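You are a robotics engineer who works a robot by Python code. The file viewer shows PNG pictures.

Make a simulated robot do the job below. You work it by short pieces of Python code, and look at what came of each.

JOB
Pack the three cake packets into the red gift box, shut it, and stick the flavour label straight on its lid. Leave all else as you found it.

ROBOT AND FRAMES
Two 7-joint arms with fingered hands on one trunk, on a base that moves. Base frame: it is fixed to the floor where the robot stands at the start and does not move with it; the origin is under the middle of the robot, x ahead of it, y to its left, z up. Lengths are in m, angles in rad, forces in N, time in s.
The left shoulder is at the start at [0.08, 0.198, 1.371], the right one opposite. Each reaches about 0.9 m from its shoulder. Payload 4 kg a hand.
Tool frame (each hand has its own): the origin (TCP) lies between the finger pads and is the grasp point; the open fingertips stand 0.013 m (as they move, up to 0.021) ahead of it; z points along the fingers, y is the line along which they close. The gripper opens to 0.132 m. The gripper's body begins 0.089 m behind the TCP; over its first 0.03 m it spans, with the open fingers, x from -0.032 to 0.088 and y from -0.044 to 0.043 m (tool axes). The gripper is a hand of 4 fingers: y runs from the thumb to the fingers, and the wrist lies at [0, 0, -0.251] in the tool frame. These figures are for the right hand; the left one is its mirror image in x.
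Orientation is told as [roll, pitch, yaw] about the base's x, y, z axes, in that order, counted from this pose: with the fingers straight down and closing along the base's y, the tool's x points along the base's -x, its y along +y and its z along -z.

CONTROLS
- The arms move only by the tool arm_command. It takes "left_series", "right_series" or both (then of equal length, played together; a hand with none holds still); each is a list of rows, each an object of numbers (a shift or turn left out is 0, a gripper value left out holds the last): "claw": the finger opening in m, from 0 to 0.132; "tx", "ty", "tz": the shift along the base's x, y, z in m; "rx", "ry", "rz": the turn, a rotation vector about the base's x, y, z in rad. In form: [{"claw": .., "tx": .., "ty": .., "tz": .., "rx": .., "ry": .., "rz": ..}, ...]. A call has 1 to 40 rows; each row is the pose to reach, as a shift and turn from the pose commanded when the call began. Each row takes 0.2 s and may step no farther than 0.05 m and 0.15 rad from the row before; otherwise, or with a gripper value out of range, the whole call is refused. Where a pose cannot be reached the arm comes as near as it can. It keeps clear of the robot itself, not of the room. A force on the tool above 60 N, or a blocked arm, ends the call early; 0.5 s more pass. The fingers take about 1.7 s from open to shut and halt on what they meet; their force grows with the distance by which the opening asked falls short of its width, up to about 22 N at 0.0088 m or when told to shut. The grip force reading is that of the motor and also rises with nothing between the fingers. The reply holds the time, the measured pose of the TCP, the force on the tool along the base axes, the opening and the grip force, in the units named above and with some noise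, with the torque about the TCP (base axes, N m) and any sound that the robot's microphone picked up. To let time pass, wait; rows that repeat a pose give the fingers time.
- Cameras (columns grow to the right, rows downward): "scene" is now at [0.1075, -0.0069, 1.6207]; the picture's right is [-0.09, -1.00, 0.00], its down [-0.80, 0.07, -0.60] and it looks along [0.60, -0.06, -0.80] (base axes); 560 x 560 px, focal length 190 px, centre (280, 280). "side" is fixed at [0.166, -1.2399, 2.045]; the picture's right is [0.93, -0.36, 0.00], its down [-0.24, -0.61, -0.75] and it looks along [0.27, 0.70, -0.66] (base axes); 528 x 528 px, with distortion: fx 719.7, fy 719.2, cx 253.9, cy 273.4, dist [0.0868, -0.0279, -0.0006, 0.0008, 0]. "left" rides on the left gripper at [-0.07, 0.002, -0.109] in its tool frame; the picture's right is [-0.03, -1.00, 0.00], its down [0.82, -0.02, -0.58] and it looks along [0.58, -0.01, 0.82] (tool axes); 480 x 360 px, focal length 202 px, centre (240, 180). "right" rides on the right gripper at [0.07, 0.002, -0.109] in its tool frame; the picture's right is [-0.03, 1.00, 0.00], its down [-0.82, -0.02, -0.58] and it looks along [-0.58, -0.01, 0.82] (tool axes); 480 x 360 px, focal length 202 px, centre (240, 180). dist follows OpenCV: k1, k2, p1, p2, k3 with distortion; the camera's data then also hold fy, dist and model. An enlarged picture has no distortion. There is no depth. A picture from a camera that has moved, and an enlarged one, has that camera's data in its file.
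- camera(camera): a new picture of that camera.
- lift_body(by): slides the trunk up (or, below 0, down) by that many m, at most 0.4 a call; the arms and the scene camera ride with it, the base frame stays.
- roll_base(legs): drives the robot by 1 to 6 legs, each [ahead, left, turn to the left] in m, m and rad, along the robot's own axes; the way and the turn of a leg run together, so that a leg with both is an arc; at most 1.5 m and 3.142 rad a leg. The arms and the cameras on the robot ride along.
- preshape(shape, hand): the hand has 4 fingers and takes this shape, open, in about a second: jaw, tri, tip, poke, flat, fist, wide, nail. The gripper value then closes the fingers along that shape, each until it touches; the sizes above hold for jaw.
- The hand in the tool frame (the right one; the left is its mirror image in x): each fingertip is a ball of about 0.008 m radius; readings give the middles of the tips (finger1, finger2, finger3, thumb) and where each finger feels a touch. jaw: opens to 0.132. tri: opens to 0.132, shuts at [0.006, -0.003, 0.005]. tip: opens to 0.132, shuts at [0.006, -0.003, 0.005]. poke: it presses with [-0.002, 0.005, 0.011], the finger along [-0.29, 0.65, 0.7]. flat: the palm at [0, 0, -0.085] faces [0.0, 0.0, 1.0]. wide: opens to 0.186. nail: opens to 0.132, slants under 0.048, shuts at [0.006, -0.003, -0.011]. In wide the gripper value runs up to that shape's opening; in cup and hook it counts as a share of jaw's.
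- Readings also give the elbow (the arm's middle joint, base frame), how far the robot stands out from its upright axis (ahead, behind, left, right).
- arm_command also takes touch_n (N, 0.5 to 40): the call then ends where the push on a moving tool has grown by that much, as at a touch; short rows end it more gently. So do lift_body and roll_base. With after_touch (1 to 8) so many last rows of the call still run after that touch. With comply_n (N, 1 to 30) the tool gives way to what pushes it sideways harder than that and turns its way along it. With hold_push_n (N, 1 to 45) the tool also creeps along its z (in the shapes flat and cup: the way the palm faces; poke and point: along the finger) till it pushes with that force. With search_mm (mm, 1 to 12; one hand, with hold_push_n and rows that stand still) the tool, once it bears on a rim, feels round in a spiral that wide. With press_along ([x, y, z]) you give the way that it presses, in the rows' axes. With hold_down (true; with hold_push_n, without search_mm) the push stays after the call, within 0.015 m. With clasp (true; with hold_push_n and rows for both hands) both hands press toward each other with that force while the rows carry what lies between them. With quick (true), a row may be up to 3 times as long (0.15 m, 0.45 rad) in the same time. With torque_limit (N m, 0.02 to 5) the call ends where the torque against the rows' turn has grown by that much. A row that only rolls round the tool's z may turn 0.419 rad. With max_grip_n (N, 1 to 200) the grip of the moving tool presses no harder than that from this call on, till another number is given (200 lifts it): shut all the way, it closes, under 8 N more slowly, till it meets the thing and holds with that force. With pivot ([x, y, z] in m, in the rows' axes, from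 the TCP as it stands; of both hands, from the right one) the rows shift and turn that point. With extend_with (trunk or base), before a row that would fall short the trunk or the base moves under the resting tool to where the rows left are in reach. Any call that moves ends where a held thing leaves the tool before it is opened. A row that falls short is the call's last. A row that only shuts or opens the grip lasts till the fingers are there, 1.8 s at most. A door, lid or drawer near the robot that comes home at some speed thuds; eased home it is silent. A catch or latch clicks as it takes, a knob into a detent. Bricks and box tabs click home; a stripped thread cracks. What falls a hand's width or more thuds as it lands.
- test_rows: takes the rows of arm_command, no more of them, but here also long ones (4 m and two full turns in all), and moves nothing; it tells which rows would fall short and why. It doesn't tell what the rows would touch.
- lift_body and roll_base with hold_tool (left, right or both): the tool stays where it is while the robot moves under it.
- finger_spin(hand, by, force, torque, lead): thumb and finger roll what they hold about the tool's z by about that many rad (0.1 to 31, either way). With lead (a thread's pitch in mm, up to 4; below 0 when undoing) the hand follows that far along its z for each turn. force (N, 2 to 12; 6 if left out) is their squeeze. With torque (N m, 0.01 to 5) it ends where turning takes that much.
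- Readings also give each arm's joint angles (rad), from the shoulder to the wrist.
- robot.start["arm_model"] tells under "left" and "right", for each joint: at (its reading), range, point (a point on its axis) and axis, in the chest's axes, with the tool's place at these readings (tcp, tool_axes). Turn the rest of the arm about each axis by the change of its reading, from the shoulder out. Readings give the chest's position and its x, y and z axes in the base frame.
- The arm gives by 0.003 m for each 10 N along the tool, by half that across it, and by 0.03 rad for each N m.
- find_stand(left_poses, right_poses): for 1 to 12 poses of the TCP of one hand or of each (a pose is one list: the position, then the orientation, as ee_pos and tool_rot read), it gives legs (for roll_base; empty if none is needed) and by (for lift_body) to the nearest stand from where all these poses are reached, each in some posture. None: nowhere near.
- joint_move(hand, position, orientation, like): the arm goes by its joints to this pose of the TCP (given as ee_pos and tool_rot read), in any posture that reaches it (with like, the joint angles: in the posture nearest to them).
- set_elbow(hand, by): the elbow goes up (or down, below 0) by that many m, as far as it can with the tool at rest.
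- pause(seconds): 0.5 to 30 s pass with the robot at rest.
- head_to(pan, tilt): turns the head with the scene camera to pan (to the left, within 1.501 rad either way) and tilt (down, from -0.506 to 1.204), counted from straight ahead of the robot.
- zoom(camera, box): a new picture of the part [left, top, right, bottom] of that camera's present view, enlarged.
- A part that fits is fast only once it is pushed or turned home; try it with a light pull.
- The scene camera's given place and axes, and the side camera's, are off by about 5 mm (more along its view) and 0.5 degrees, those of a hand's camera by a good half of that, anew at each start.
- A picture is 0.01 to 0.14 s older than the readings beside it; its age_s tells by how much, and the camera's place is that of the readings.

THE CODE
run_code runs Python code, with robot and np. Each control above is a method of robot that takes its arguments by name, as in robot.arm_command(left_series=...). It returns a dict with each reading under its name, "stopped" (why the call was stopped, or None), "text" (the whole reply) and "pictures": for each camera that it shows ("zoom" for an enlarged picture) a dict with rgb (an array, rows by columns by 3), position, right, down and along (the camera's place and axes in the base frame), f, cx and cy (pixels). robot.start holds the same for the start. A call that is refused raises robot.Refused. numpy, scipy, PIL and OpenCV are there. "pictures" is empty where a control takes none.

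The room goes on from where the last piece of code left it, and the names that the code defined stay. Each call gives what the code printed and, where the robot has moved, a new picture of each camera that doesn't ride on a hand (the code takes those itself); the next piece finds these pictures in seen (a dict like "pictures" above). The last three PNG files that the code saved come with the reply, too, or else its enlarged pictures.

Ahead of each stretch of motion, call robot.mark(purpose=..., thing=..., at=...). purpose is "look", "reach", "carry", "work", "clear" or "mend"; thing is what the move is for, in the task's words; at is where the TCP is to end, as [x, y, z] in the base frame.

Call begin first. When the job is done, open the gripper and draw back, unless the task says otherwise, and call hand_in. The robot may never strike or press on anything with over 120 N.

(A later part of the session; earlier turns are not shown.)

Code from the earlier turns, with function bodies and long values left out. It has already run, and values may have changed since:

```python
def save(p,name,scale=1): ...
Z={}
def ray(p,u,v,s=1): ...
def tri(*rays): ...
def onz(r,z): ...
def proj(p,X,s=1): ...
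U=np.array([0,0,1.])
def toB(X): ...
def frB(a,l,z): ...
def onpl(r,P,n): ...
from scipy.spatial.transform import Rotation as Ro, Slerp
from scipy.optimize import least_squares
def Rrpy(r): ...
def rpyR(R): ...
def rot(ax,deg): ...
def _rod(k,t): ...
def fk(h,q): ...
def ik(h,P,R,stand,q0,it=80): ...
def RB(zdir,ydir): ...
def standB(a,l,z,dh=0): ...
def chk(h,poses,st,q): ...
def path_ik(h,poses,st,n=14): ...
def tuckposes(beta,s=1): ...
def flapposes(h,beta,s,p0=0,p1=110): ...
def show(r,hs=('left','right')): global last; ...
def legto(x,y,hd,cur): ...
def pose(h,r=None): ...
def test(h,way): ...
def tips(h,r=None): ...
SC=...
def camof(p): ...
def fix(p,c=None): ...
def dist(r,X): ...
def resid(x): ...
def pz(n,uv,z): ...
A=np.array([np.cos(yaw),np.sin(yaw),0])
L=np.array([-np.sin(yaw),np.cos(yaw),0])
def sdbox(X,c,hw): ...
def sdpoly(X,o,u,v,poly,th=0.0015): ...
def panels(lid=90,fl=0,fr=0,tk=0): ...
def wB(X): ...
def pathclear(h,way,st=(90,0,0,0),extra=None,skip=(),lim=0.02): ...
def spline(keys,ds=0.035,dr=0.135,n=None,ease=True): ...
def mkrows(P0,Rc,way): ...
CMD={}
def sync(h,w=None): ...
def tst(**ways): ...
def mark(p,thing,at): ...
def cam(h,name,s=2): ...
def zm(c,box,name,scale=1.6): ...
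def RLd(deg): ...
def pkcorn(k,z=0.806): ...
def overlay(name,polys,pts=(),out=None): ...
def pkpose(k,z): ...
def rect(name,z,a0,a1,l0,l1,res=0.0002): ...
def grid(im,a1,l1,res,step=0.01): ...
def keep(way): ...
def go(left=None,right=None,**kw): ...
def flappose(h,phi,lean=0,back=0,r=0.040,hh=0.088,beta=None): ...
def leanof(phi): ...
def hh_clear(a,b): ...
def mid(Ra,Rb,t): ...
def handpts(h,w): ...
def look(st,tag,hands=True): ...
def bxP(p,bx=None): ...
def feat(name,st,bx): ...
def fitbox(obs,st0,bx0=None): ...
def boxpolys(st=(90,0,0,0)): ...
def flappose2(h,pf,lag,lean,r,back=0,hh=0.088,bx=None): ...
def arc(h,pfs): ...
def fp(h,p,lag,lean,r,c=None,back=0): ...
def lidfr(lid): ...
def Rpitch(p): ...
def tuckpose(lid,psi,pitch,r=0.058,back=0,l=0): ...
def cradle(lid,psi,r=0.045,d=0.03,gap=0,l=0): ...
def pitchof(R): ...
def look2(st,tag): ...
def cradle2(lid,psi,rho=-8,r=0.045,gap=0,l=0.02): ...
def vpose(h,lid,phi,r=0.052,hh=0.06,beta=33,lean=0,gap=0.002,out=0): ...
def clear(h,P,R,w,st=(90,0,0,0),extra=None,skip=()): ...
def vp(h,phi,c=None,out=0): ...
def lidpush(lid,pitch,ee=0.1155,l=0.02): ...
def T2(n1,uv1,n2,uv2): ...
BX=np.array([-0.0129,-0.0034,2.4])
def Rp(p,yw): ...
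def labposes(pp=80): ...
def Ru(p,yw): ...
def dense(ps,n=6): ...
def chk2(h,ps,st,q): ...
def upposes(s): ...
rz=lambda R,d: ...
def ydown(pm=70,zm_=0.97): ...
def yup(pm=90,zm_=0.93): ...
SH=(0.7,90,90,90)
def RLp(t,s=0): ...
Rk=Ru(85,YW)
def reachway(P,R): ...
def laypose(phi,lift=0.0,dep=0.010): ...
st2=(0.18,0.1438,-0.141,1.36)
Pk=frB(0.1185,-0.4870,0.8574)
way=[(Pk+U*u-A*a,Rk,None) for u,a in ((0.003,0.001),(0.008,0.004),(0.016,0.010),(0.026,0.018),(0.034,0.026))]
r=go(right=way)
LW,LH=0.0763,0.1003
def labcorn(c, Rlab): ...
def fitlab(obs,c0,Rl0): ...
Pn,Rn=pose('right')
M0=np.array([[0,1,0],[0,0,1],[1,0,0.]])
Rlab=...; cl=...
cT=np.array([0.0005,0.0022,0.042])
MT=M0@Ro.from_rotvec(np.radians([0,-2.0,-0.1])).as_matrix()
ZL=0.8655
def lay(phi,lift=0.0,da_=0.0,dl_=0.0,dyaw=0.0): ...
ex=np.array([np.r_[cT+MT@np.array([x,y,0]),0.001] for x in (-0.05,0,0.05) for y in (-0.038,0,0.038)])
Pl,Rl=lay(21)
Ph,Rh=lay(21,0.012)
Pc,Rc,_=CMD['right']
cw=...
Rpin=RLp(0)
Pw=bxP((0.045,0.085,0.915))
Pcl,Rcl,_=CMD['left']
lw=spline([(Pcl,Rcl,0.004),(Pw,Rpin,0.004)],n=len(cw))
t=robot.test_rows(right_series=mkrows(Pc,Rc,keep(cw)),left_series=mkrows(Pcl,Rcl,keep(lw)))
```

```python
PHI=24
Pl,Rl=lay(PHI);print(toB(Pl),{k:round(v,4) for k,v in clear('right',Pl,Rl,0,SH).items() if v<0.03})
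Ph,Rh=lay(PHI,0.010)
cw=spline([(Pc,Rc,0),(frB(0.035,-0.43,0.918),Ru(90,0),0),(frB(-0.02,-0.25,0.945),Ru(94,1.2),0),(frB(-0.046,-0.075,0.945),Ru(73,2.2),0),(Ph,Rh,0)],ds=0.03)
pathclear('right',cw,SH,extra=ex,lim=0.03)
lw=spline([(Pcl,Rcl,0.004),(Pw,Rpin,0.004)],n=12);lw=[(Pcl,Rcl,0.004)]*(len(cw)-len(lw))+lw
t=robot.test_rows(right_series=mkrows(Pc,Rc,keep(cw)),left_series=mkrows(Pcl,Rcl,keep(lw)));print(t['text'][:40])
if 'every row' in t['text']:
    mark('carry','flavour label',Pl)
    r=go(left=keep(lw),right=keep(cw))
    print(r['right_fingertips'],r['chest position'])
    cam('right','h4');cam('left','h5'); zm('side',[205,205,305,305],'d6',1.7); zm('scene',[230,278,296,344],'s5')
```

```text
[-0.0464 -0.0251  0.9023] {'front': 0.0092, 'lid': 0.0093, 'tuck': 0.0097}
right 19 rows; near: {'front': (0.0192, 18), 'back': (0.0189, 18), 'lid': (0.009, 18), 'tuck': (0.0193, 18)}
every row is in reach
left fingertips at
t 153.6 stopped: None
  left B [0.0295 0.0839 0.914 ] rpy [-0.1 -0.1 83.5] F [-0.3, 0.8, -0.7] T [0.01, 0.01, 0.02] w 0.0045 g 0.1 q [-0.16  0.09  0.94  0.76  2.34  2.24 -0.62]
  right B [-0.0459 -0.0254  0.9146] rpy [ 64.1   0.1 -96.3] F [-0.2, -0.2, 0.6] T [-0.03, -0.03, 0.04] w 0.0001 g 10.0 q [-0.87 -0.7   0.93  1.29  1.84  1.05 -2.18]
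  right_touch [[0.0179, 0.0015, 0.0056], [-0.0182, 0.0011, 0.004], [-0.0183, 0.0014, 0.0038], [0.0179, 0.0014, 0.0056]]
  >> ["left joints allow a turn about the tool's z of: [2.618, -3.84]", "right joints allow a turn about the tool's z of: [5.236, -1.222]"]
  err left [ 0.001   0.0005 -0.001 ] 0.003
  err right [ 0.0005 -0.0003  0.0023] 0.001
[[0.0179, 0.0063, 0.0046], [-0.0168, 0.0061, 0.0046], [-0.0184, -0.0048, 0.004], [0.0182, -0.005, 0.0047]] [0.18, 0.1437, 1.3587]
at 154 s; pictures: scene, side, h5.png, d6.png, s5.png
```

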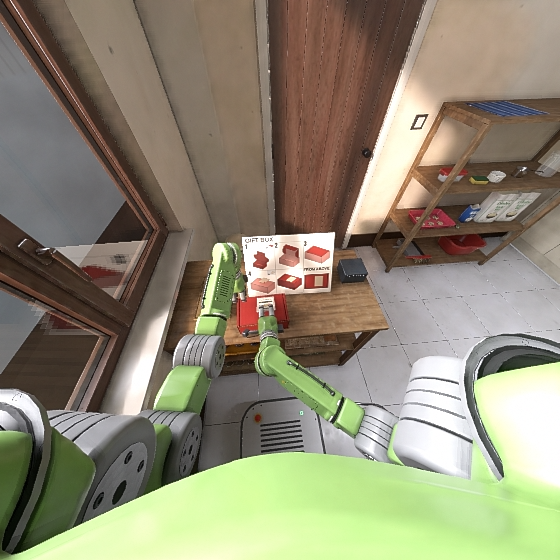

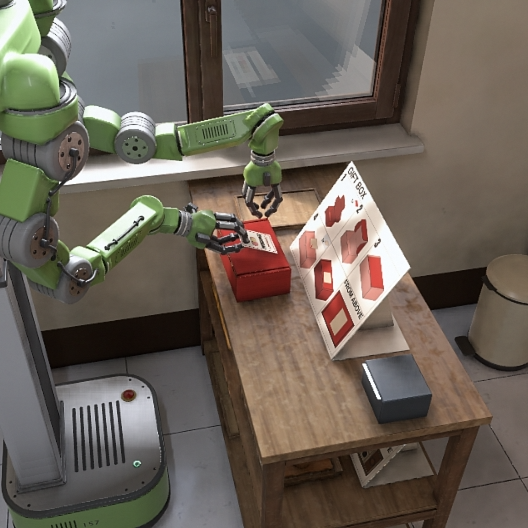

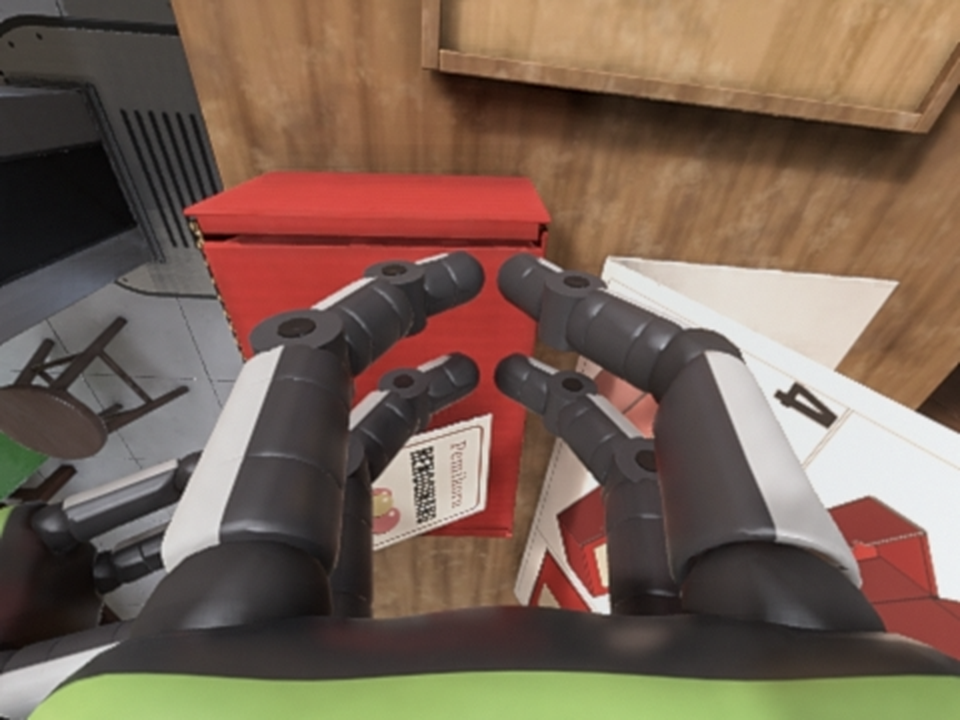

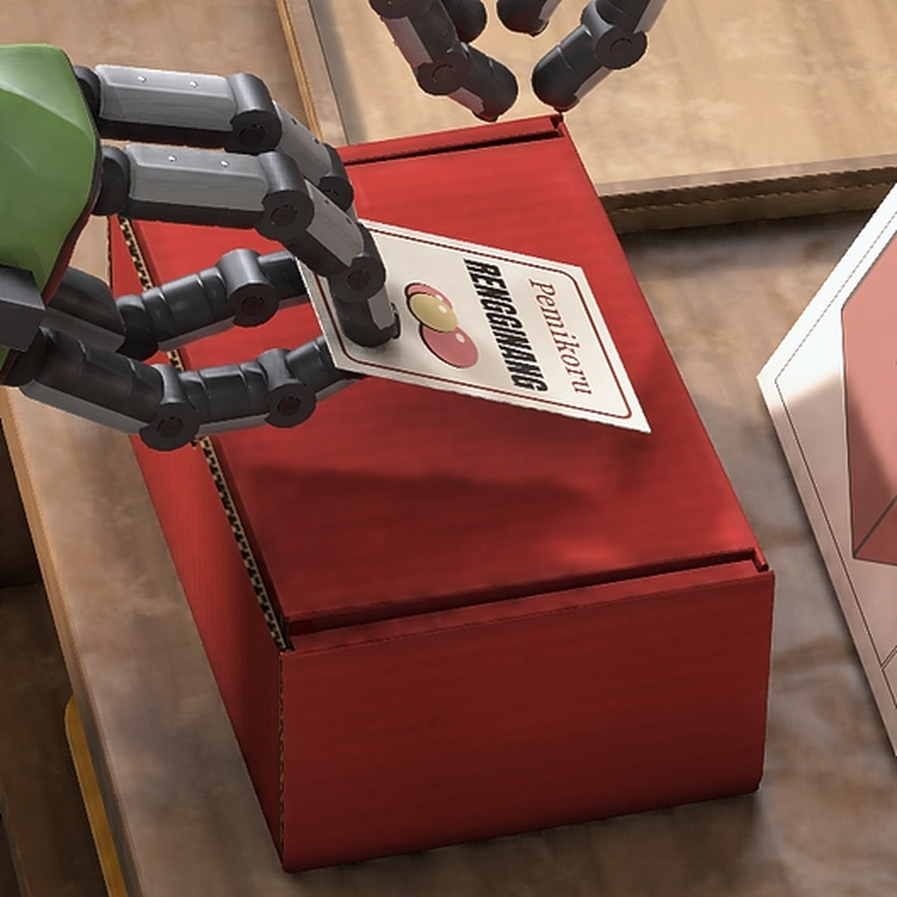

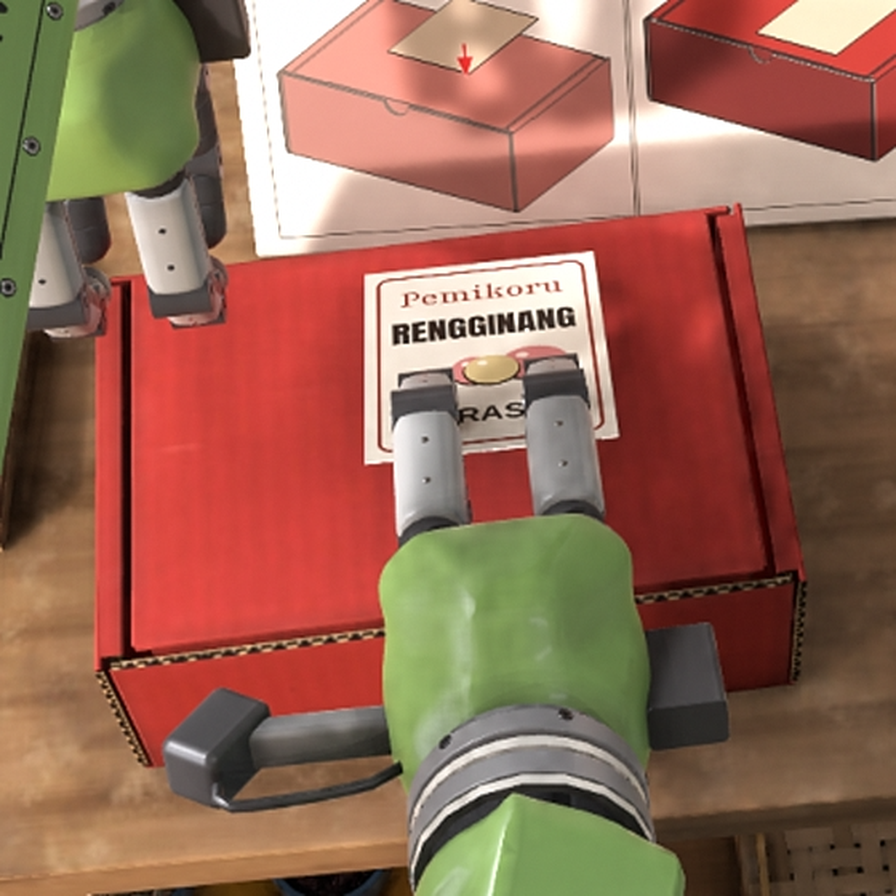

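```python
def lidfit(obs,W=0.196,D=0.134):
    c0=bxP((0.003,0,0.866));R0_=rot(U,BX[2])@np.column_stack([A,L,U])
    def cs(x):
        c=c0+x[:3]/1000;R=R0_@Ro.from_rotvec(np.radians(x[3:6])).as_matrix()
        return c,R,{k:c+R@np.array([sx*(D+x[6]/1000)/2,sy*(W+x[7]/1000)/2,0]) for k,(sx,sy) in dict(FL=(-1,1),FR=(-1,-1),BR=(1,-1),BL=(1,1)).items()}
    def res(x):
        k_=cs(x)[2];return np.r_[np.concatenate([dist(ray(fix(Z[n]),*uv,SC[n]),k_[k])*1000 for n,k,uv in obs]),x*0.01]
    s=least_squares(res,np.zeros(8));print('lid',np.round(s.x,2),'res',np.round(np.linalg.norm(s.fun[:-8].reshape(-1,3),axis=1),1));return cs(s.x)[:2]
cL,RL=lidfit([('s5','FL',(132,651)),('s5','FR',(765,570)),('s5','BR',(707,210)),('s5','BL',(131,281)),('d6','BL',(556,137)),('d6','BR',(752,549)),('d6','FR',(285,615)),('d5','FL',(128,196))])
Pn,Rn=pose('right')
cl,Rlab=fitlab([('s5','BL',(364,274),1),('s5','BR',(594,251),1),('s5','FR',(620,438),1),('s5','FL',(364,464),1),('d6','BL',(582,267),1),('d6','BR',(650,432),1),('d6','FR',(334,368),1)],Pn+Rn@cT,Rn@MT)
print('label in lid frame',{k:np.round(RL.T@(v-cL)*1000,1) for k,v in labcorn(cl,Rlab).items()})
print('angles',np.round(Ro.from_matrix(RL.T@Rlab).as_euler('xyz',degrees=True),2))
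for k,a,b in [('FR',(806,579),(280,652)),('BR',(741,203),(774,572))]:
    p,e=T2('s5',a,'d6',b);print(k,np.round(RL.T@(p-cL)*1000,1),e)
p,e=T2('s5',(95,671),'d5',(107,183));print('FL',np.round(RL.T@(p-cL)*1000,1),e)
print(toB(cL))
```

```text
lid [-1.53  0.56 -0.11 -0.52  1.06  0.15  0.04  0.43] res [0.1 0.8 0.9 0.4 1.3 0.8 0.5 0.6]
shift [ 0.88  1.55 -0.    0.67 -0.11 -0.61] res [0.3 0.2 0.2 0.2 0.2 0.2 0.1]
label in lid frame {'FL': array([-42.1,  19.6,  52.2]), 'FR': array([-43.5, -56.7,  51. ]), 'BR': array([ 49. , -57.7,  12.2]), 'BL': array([50.4, 18.6, 13.4])}
angles [ 1.   22.78 -0.64]
FR [ -71.4 -110.    -2. ] 0.0002
BR [  69.7 -110.4   -0.1] 0.0007
FL [-70.3 110.2  -3.5] 0.0003
[-0.0115 -0.003   0.8659]
at 154 s; pictures: none, as the robot has not moved
```

View /tmp/h4.png

```text
The path /tmp/h4.png does not exist. Please provide a valid path.
```

```python
far=cl+Rlab[:,0]*LH/2
Rt=RL@Ro.from_euler('y',23,degrees=True).as_matrix()
fart=cL+RL@np.array([0.0490,-0.0197,0.0])
dR=Rt@Rlab.T
Pl=fart+dR@(Pn-far);Rl=dR@Rn
print(toB(Pl),np.round(np.degrees(Ro.from_matrix(dR).as_rotvec()),2),{k:round(v,4) for k,v in clear('right',Pl,Rl,0,SH).items() if v<0.03})
Pc,Rc,_=CMD['right'];Pcl,Rcl,_=CMD['left']
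Ppin=cL+RL@np.array([0.049-0.007+0.0102,-0.0197,0])+U*(0.003+0.0087+0.005)
print('pin',toB(Ppin))
lw=spline([(Pcl,Rcl,0.004),(Ppin+0.02*U+0.02*L,Rpin,0.004),(Ppin+0.005*U,Rpin,0.004)],ds=0.022)
n=len(lw)
ts=[0.3,0.6,0.85,1]+[1]*(n-4)
rw=[(Pc+(Pl-Pc)*t,mid(Rc,Rl,min(1,t*1.6)),0) for t in ts]
print(n,'hh',min(hh_clear(a,b) for a,b in zip(lw,rw)));pathclear('left',lw,SH)
t=robot.test_rows(right_series=mkrows(Pc,Rc,keep(rw)),left_series=mkrows(Pcl,Rcl,keep(lw)));print(t['text'][:200])
if 'every row' in t['text']:
    mark('carry','flavour label',Pl)
    r=go(left=keep(lw),right=keep(rw))
    cam('right','h6');zm('side',[220,210,295,285],'d7',1.7); zm('scene',[230,278,296,344],'s6')
```

```text
[-0.0466 -0.0266  0.9022] [-0.87  0.33  1.04] {'front': 0.009, 'lid': 0.009, 'tuck': 0.0093}
pin [ 0.0415 -0.0203  0.8818]
7 hh 0.024260193348855767
left 7 rows; near: {'back': (0.0083, 6), 'lid': (0.0082, 6)}
every row is in reach
left fingertips at the last pose, as now bent (base frame): [[0.738, 0.101, 0.881], [0.734, 0.065, 0.881], [0.754, 0.063, 0.881], [0.758, 0.1, 0.881]]
right fingertips at the las
t 156.1 stopped: None
  left B [ 0.042  -0.0201  0.886 ] rpy [-0.1 -0.1 83.5] F [-0.6, -0.1, -0.3] T [0.01, -0.02, -0.02] w 0.0045 g 0.1 q [-0.35  0.32  0.69  0.68  2.44  2.08 -0.32]
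  right B [-0.0464 -0.0277  0.904 ] rpy [ 64.   -0.7 -95.5] F [0.4, -0.4, -0.2] T [0.0, 0.03, 0.02] w 0.0001 g 10.4 q [-0.86 -0.69  0.91  1.28  1.84  1.02 -2.17]
  right_touch [[0.0179, -0.0001, 0.0047], [-0.0172, 0.0005, 0.0035], [-0.018, 0.0005, 0.004], [0.0184, 0.0008, 0.0049]]
  >> ["left joints allow a turn about the tool's z of: [2.793, -3.316]", "right joints allow a turn about the tool's z of: [5.236, -1.222]"]
  err left [ 0.0005  0.0002 -0.0008] 0.003
  err right [ 0.0002 -0.0011  0.0018] 0.005
at 156 s; pictures: scene, side, h6.png, d7.png, s6.png
```

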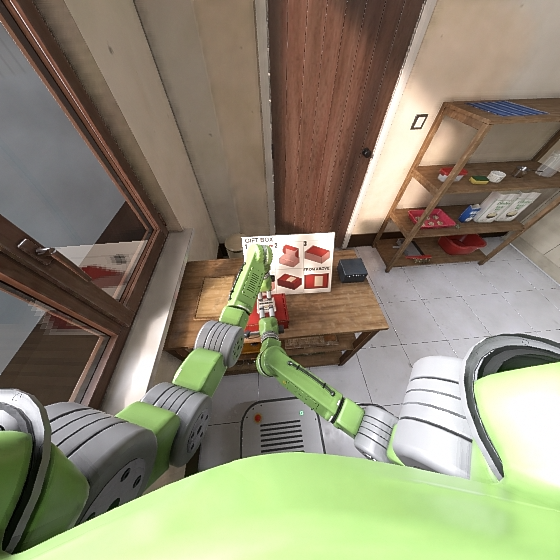

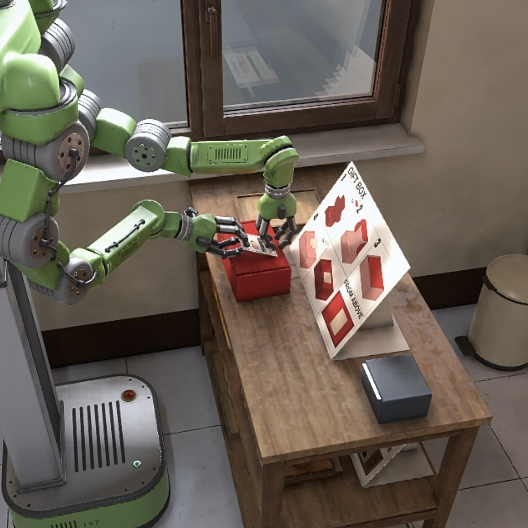

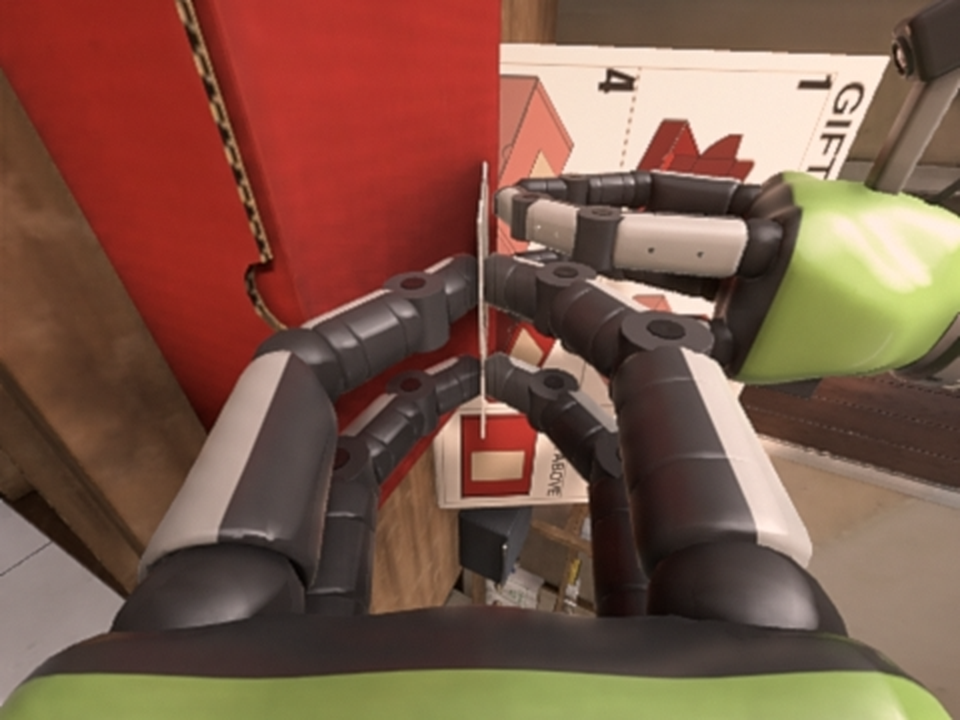

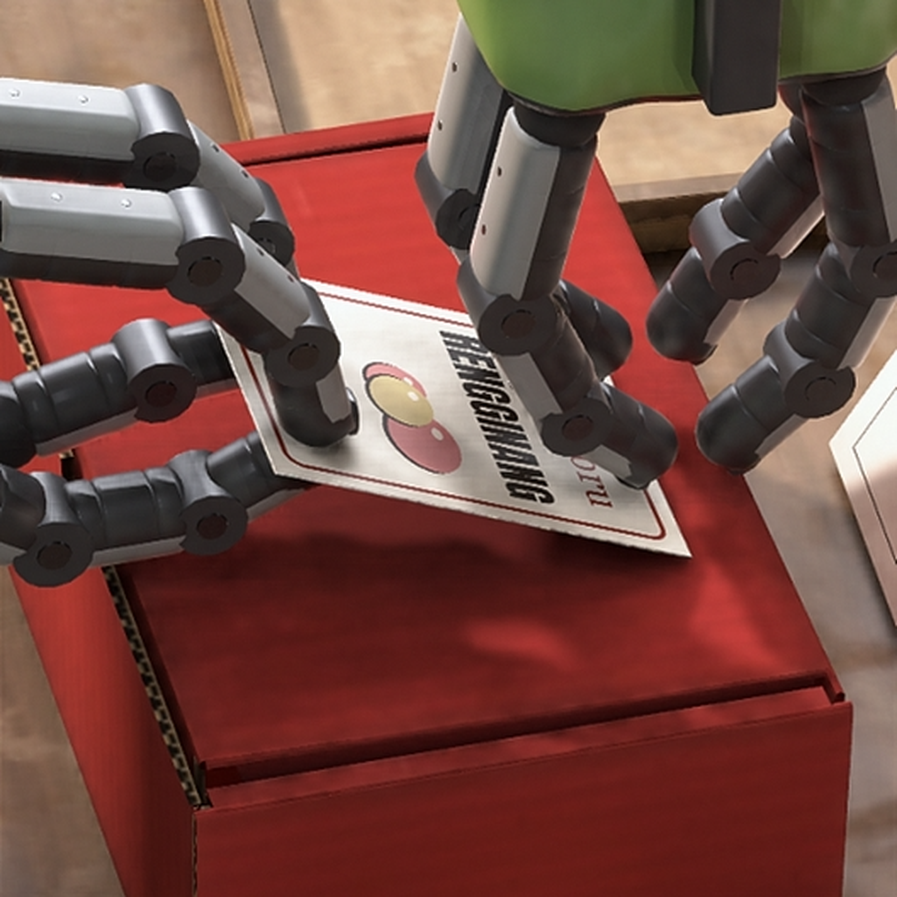

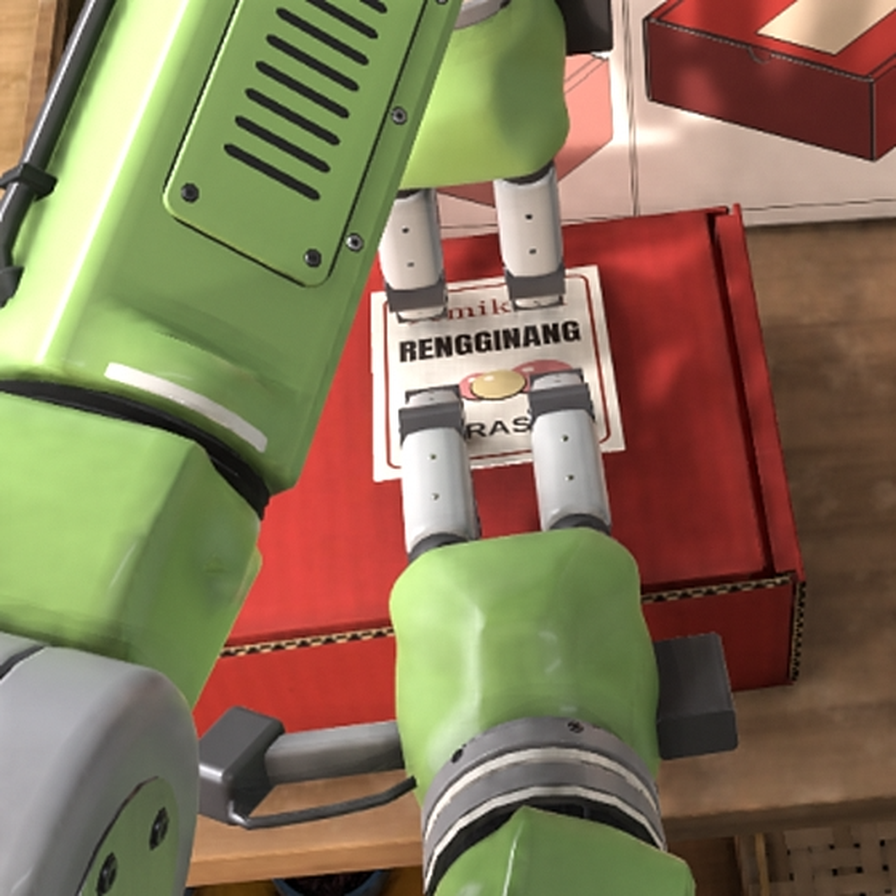

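```python
Pn,Rn=pose('right')
cl,Rlab=fitlab([('s6','BL',(371,292),1),('s6','BR',(597,265),1),('s6','FR',(625,450),1),('s6','FL',(373,481),1),('d7','BR',(691,557),1),('d7','FR',(275,474),1)],Pn+Rn@cT,Rn@MT)
print('label in lid frame',{k:np.round(RL.T@(v-cL)*1000,1) for k,v in labcorn(cl,Rlab).items()})
print('angles',np.round(Ro.from_matrix(RL.T@Rlab).as_euler('xyz',degrees=True),2))
print([np.round(RL.T@(t-cL)*1000,1) for t in tips('left')])
print([np.round(proj(fix(Z['d7']),t,1.7)) for t in tips('left')])
```

```text
shift [ 2.09  1.86 -0.25  0.64  0.1  -0.58] res [0.1 0.1 0.1 0.2 0.3 0.3]
label in lid frame {'FL': array([-41.8,  17.8,  41. ]), 'FR': array([-42. , -58.5,  40.9]), 'BR': array([ 50.3, -58.8,   1.6]), 'BL': array([50.5, 17.5,  1.7])}
angles [ 0.09 23.03 -0.16]
[array([42.5, -2. , 15.6]), array([ 41.8, -37.3,  15.8]), array([ 62.5, -37.9,  15.6]), array([62.2, -0.8, 16.4])]
[array([587., 349.]), array([629., 449.]), array([723., 438.]), array([673., 331.])]
at 156 s; pictures: none, as the robot has not moved
```

```python
Pcl,Rcl,_=CMD['left']
mark('work','flavour label',Ppin)
r=go(left=[(Pcl,Rcl,None)]*6,hold_push_n=3,hold_down=True);show(r,('right',))
cam('right','h7');zm('side',[220,210,295,285],'d8',1.7); zm('scene',[230,278,296,344],'s7')
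```

```text
t 157.6 stopped: None
  left B [ 0.044  -0.0195  0.8811] rpy [-0.1 -0.1 83.5] F [0.3, -0.1, 1.9] T [0.0, 0.03, 0.03] w 0.0045 g 0.1 q [-0.35  0.32  0.67  0.68  2.45  2.06 -0.31]
  left_touch [[-0.0182, 0.0124, 0.0118], [0.0183, 0.0134, 0.0119], None, None]
  right_touch [[0.0182, 0.0005, 0.0032], [-0.0179, 0.0014, 0.0036], [-0.0188, 0.0004, 0.0044], [0.0182, 0.0016, 0.0052]]
  >> ["left joints allow a turn about the tool's z of: [2.793, -3.316]"]
  err left [ 0.0024  0.0008 -0.0057] 0.003
t 157.6 stopped: None
  right B [-0.0463 -0.0278  0.9042] rpy [ 63.9  -0.7 -95.5] F [0.4, -0.7, -0.4] T [0.04, 0.04, -0.02] w 0.0001 g 10.0 q [-0.86 -0.69  0.91  1.28  1.84  1.02 -2.17]
  left_touch [[-0.0182, 0.0124, 0.0118], [0.0183, 0.0134, 0.0119], None, None]
  right_touch [[0.0182, 0.0005, 0.0032], [-0.0179, 0.0014, 0.0036], [-0.0188, 0.0004, 0.0044], [0.0182, 0.0016, 0.0052]]
at 158 s; pictures: scene, side, h7.png, d8.png, s7.png
```

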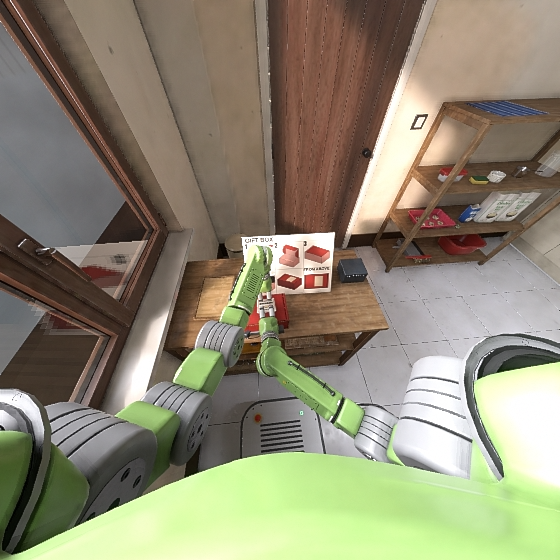

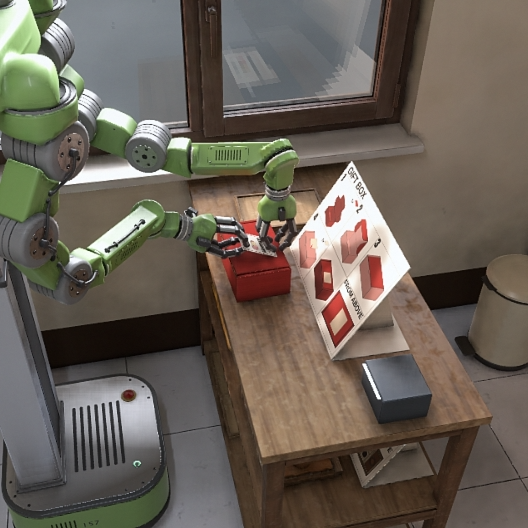

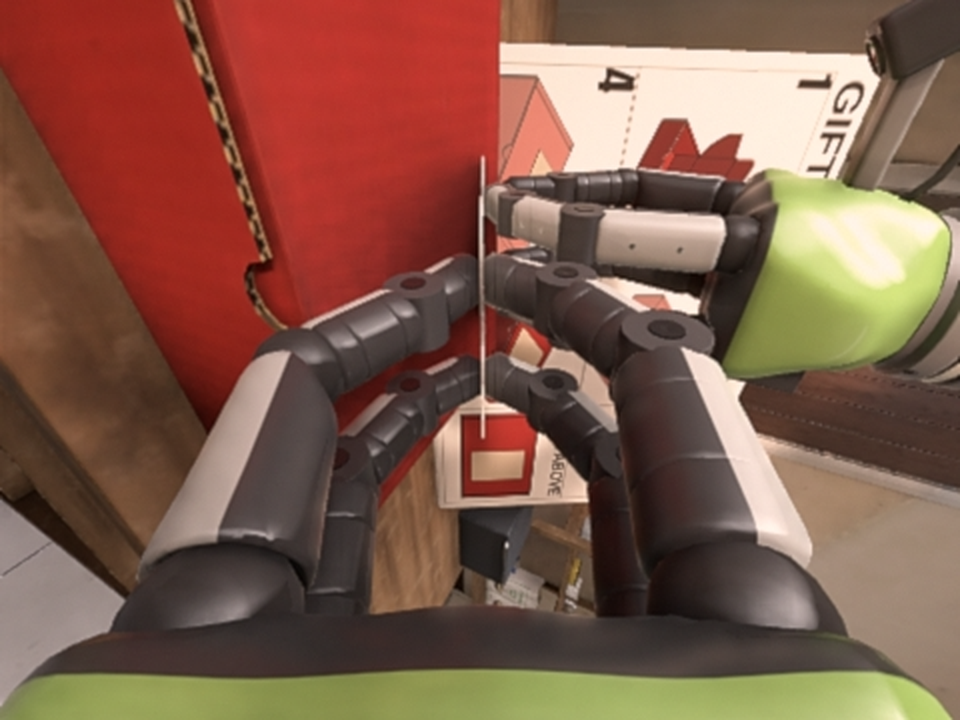

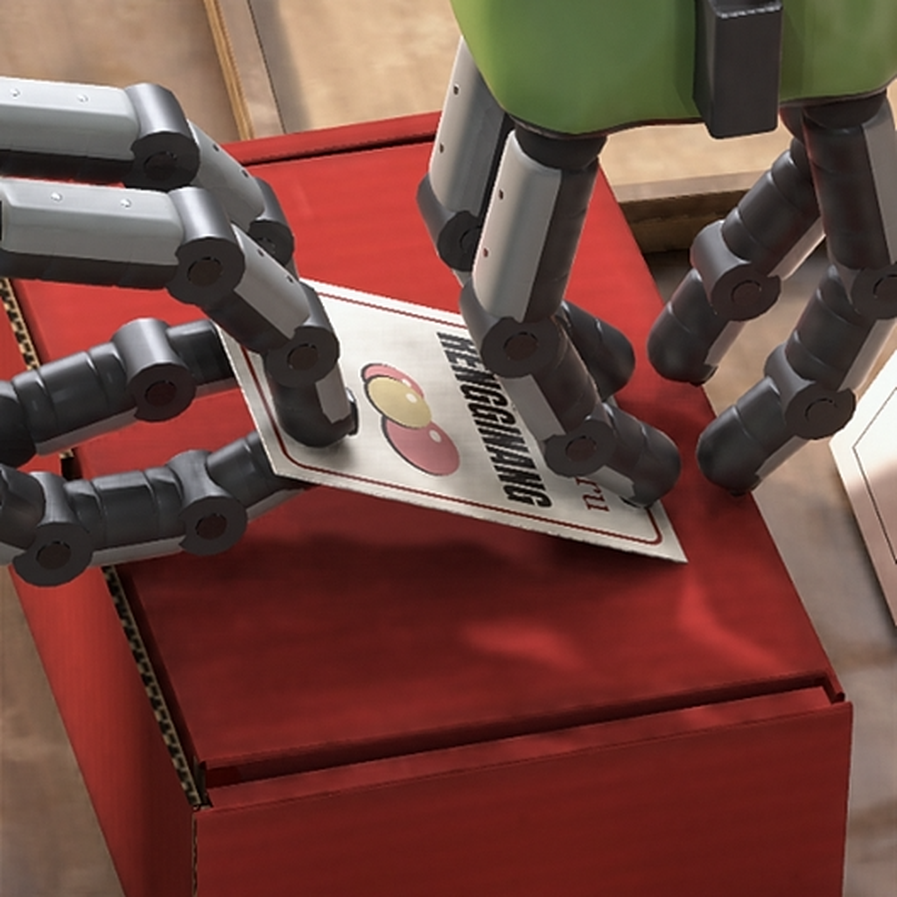

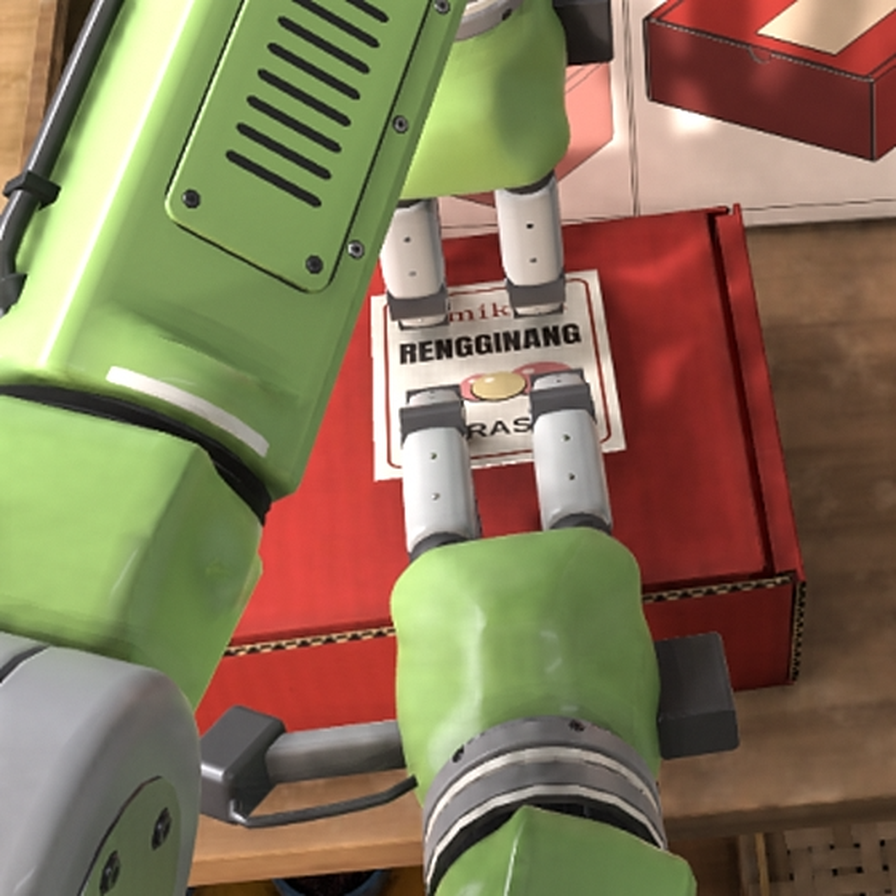

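```python
Pc,Rc,_=CMD['right']
Ab=RL[:,0]-U*RL[2,0];Ab/=np.linalg.norm(Ab)
way=[(Pc+0.001*U,Rc,0.010),(Pc+0.003*U,Rc,0.010)]+[(Pc-Ab*a+U*u,Rc,0.010) for a,u in ((0.004,0.004),(0.010,0.004),(0.017,0.004),(0.025,0.004),(0.035,0.005),(0.048,0.008),(0.06,0.012))]
print([round(min(clear('right',*x,SH).values()),4) for x in way])
t=robot.test_rows(right_series=mkrows(Pc,Rc,way));print(t['text'][:100])
if 'every row' in t['text']:
    mark('clear','flavour label',way[-1][0])
    r=go(right=way);show(r,('left',))
    cam('right','h8');zm('side',[220,210,295,285],'d9',1.7); zm('scene',[230,278,296,344],'s8')
```

```text
[0.0063, 0.0083, 0.0095, 0.0103, 0.0119, 0.0143, 0.0184, 0.0255, 0.0353]
every row is in reach
right fingertips at the last pose, as now bent (base frame): [[0.605, 0.112, 0
t 160.0 stopped: None
  right B [-0.1056 -0.0314  0.9156] rpy [ 63.9  -0.7 -95.6] F [0.6, 0.1, 0.3] T [0.02, 0.01, -0.01] w 0.0105 g 0.0 q [-1.05 -0.84  0.94  1.4   1.72  1.22 -2.12]
  left_touch [[-0.018, 0.0091, 0.0132], [0.0185, 0.0099, 0.014], None, None]
  >> ["right joints allow a turn about the tool's z of: [5.236, -1.222]"]
  err right [ 0.001  -0.0021  0.0014] 0.006
t 160.0 stopped: None
  left B [ 0.0428 -0.02    0.8793] rpy [ 0.  -0.1 83.5] F [-0.4, -0.1, 2.2] T [-0.03, 0.03, 0.01] w 0.0048 g 0.0 q [-0.35  0.32  0.67  0.68  2.45  2.06 -0.31]
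  left_touch [[-0.018, 0.0091, 0.0132], [0.0185, 0.0099, 0.014], None, None]
at 160 s; pictures: scene, side, h8.png, d9.png, s8.png
```

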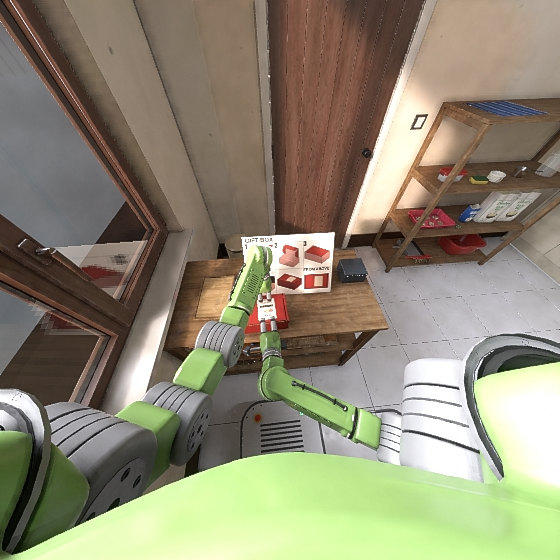

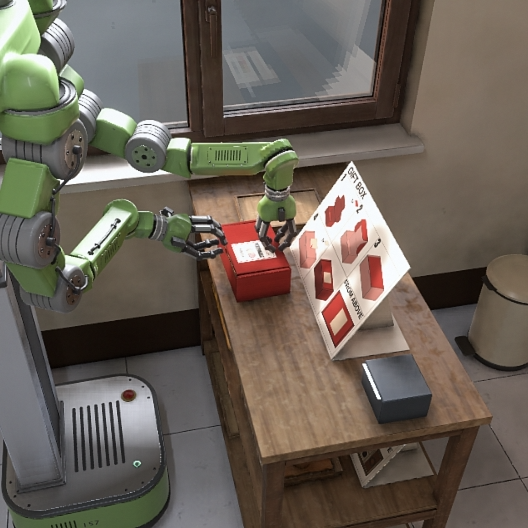

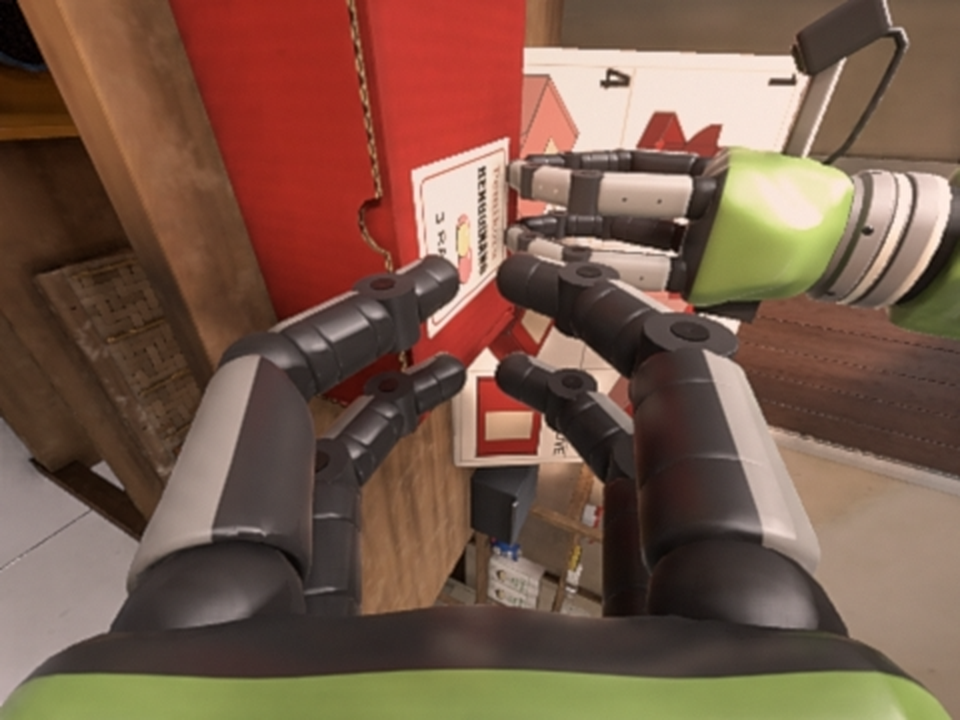

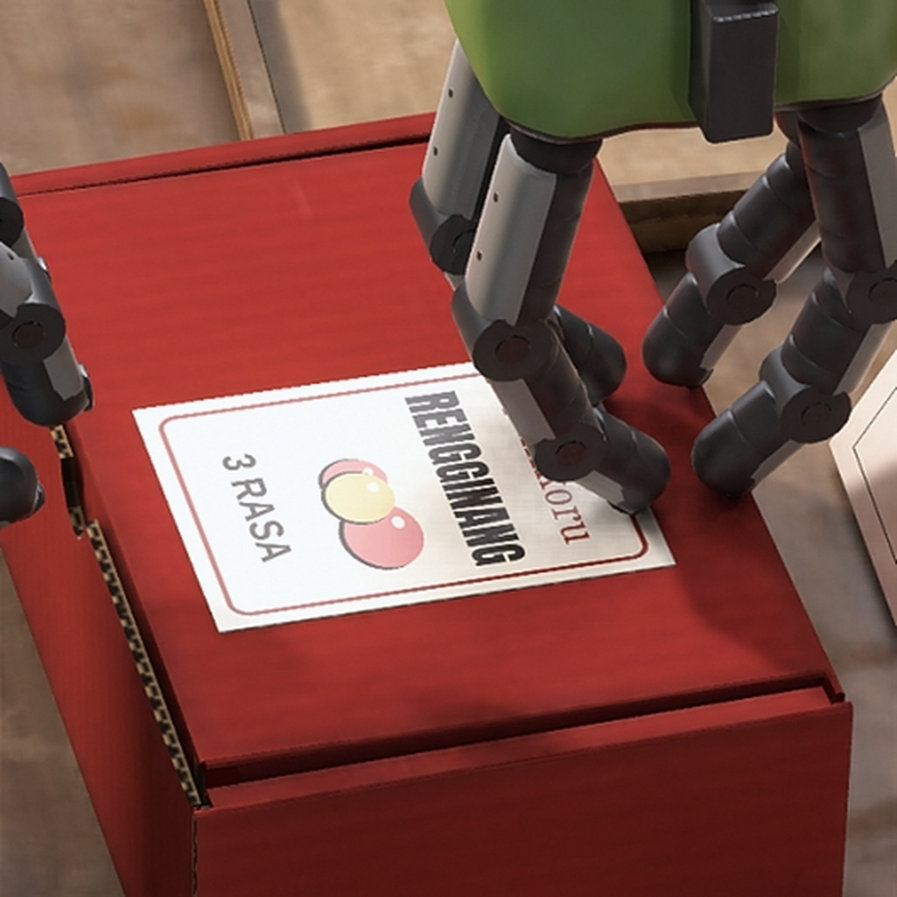

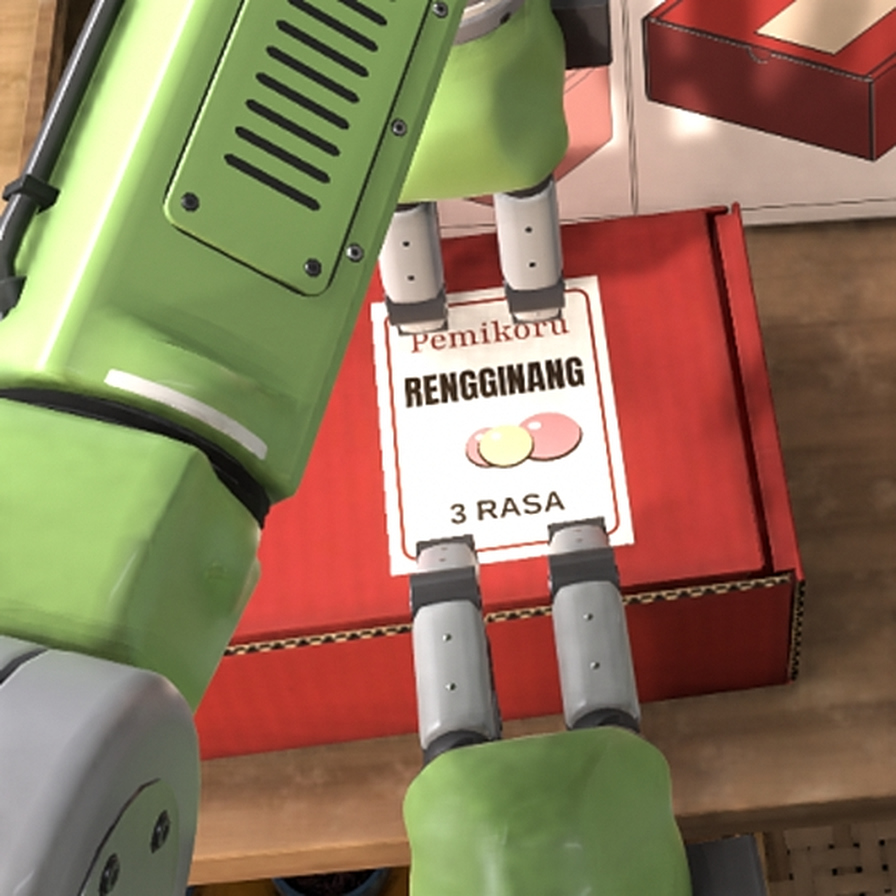

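```python
cl,Rlab=fitlab([('s8','BL',(372,303),1),('s8','BR',(597,276),1),('s8','FR',(635,543),1),('s8','FL',(391,576),1),('d9','BR',(676,564),1),('d9','FR',(220,632),1),('d9','FL',(133,410),1)],cL+RL@np.array([0,-0.02,0]),RL)
print('label in lid frame',{k:np.round(RL.T@(v-cL)*1000,1) for k,v in labcorn(cl,Rlab).items()})
print('angles',np.round(Ro.from_matrix(RL.T@Rlab).as_euler('xyz',degrees=True),2))
Pc,Rc,_=CMD['right']
for Pe,Re in [(frB(-0.10,-0.24,0.98),Ru(85,10)),(frB(-0.13,-0.22,0.96),Ru(80,15)),(frB(-0.17,-0.10,0.96),Ru(68,2)),(frB(-0.14,-0.16,0.97),Ru(70,0))]:
    w_=spline([(Pc,Rc,0.01),(Pe,Re,0.07)]);tst(right=w_);pathclear('right',w_,SH,lim=0.05)
    qq,e,pts=ik('right',Pe,Re,st2,np.array(last['right_joint angles']));print(e,np.round(qq,2),np.round(pts[3],2))
```

```text
shift [-3.48 -0.45  0.65  0.17  0.28  0.21] res [0.3 0.3 0.2 0.4 0.2 0.4 0.3]
label in lid frame {'FL': array([-53.7,  17.1,   0.9]), 'FR': array([-53.4, -59.2,   0.7]), 'BR': array([ 46.9, -58.8,   0.2]), 'BL': array([46.6, 17.5,  0.4])}
angles [0.17 0.28 0.21]
right hand would fall short: row 7, 8 (row 7: the arm would meet the robot's body; short by 0.017 m and 0.035 rad; the last pose is in reach with the trunk moved by -0.35 m; with extend_with the robot looks for a place from which the rows are in reach)
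right 8 rows; near: {'front': (0.0383, 0), 'wallR': (0.0445, 1), 'lid': (0.0419, 0), 'tuck': (0.0419, 0)}
1.7870331019012832e-05 [ 0.42 -0.75  0.09  2.08  1.81 -0.67 -1.54] [-0.62 -0.17  1.08]
right hand would fall short: row 6, 7 (row 6: the arm would meet the robot's body; short by 0.015 m and 0.035 rad; the last pose is in reach with the trunk moved by -0.55 m; with extend_with the robot looks for a place from which the rows are in reach)
right 7 rows; near: {'front': (0.0389, 0), 'wallR': (0.0455, 1), 'lid': (0.0429, 0), 'tuck': (0.0429, 0)}
1.5026585201558093e-06 [ 0.52 -1.03  0.49  1.87  1.8  -0.88 -1.51] [-0.62 -0.14  1.11]
every row is in reach
right 5 rows; near: {'front': (0.0451, 0), 'lid': (0.0495, 0), 'tuck': (0.0495, 0)}
4.8302229615747e-06 [-1.25 -1.13  0.87  1.75  1.53  1.45 -2.03] [-0.49 -0.39  1.12]
every row is in reach
right 6 rows; near: {'front': (0.0417, 0), 'lid': (0.0458, 0), 'tuck': (0.0458, 0)}
5.73485911073815e-05 [-0.86 -1.12  0.65  1.94  1.67  1.03 -2.02] [-0.57 -0.39  1.12]
at 160 s; pictures: scene, side
```

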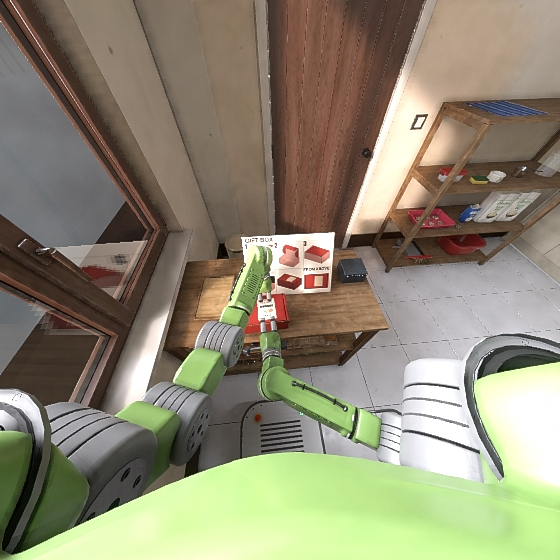

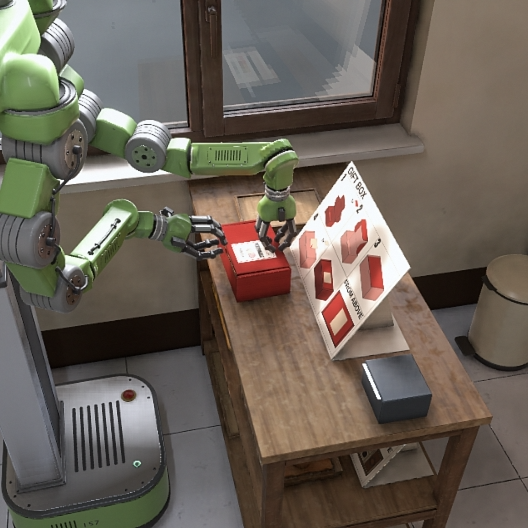

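```python
sync('left',0.004)
Pcl,Rcl,_=CMD['left'];Pc,Rc,_=CMD['right']
def onlab(a,h): return cL+RL@np.array([a,-0.0208,0.0005])+U*(0.013+h)
D1=onlab(0.018,0.003)
lw=spline([(Pcl,Rpin,0.004),(Pcl+0.007*U-0.003*Ab,Rpin,0.004),(D1+0.005*U+0.006*Ab,Rpin,0.004),(D1,Rpin,0.004)],n=6)
rw=spline([(Pc,Rc,0.01),(frB(-0.15,-0.13,0.97),Ru(70,0),0.10)],n=6)
print(len(lw),len(rw),'hh',min(hh_clear(a,b) for a,b in zip(lw,rw)),hh_clear((onlab(-0.028,0),Rpin,0.004),rw[-1]));pathclear('right',rw,SH,lim=0.05)
t=robot.test_rows(right_series=mkrows(Pc,Rc,rw),left_series=mkrows(Pcl,Rcl,keep(lw)));print(t['text'][:60])
if 'every row' in t['text']:
    mark('work','flavour label',onlab(0.018,0))
    r=go(left=keep(lw),right=rw)
    if not r['stopped']:
        Pcl,Rcl,_=CMD['left']
        r=go(left=[(Pcl,Rcl,None)]*9,hold_push_n=10)
        print(r.get('left_mean force'))
    zm('side',[220,210,295,285],'d10',1.7); zm('scene',[230,278,296,344],'s9')
```

```text
6 6 hh 0.08143860861633798 0.06431028275480338
right 6 rows; near: {'front': (0.0417, 0), 'lid': (0.046, 0), 'tuck': (0.046, 0)}
every row is in reach
left fingertips at the last pose, as n
t 162.3 stopped: None
  left B [ 0.0069 -0.0247  0.8795] rpy [-0.1 -0.1 83.5] F [0.1, -0.4, -0.1] T [-0.02, 0.02, 0.02] w 0.0041 g 0.1 q [-0.38  0.13  0.87  0.72  2.4   2.13 -0.33]
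  right B [-0.1502 -0.1312  0.9715] rpy [ 69.9   0.2 -98.9] F [0.9, 1.0, -0.6] T [0.02, 0.01, 0.03] w 0.0994 g 0.1 q [-1.08 -1.13  0.78  1.88  1.57  1.3  -2.06]
  >> ["left joints allow a turn about the tool's z of: [2.793, -3.491]", "right joints allow a turn about the tool's z of: [5.061, -0.873]"]
  err left [-0.0005 -0.0018 -0.0027] 0.003
  err right [-0.0002 -0.0012  0.0015] 0.005
t 164.4 stopped: None
  left B [ 0.009  -0.0243  0.8769] rpy [-0.5  0.  83.7] F [-1.6, 0.8, 10.7] T [0.0, -0.06, 0.05] w 0.0042 g 0.1 q [-0.38  0.13  0.85  0.73  2.42  2.11 -0.31]
  left_touch [[-0.0189, 0.0078, 0.0134], None, [0.0197, -0.0079, 0.0138], [-0.0174, -0.0103, 0.0146]]
  >> ["left joints allow a turn about the tool's z of: [2.793, -3.316]"]
  err left [ 0.0015 -0.0014 -0.0053] 0.008
[0.01, 0.2, 8.11]
at 164 s; pictures: scene, side, d10.png, s9.png
```

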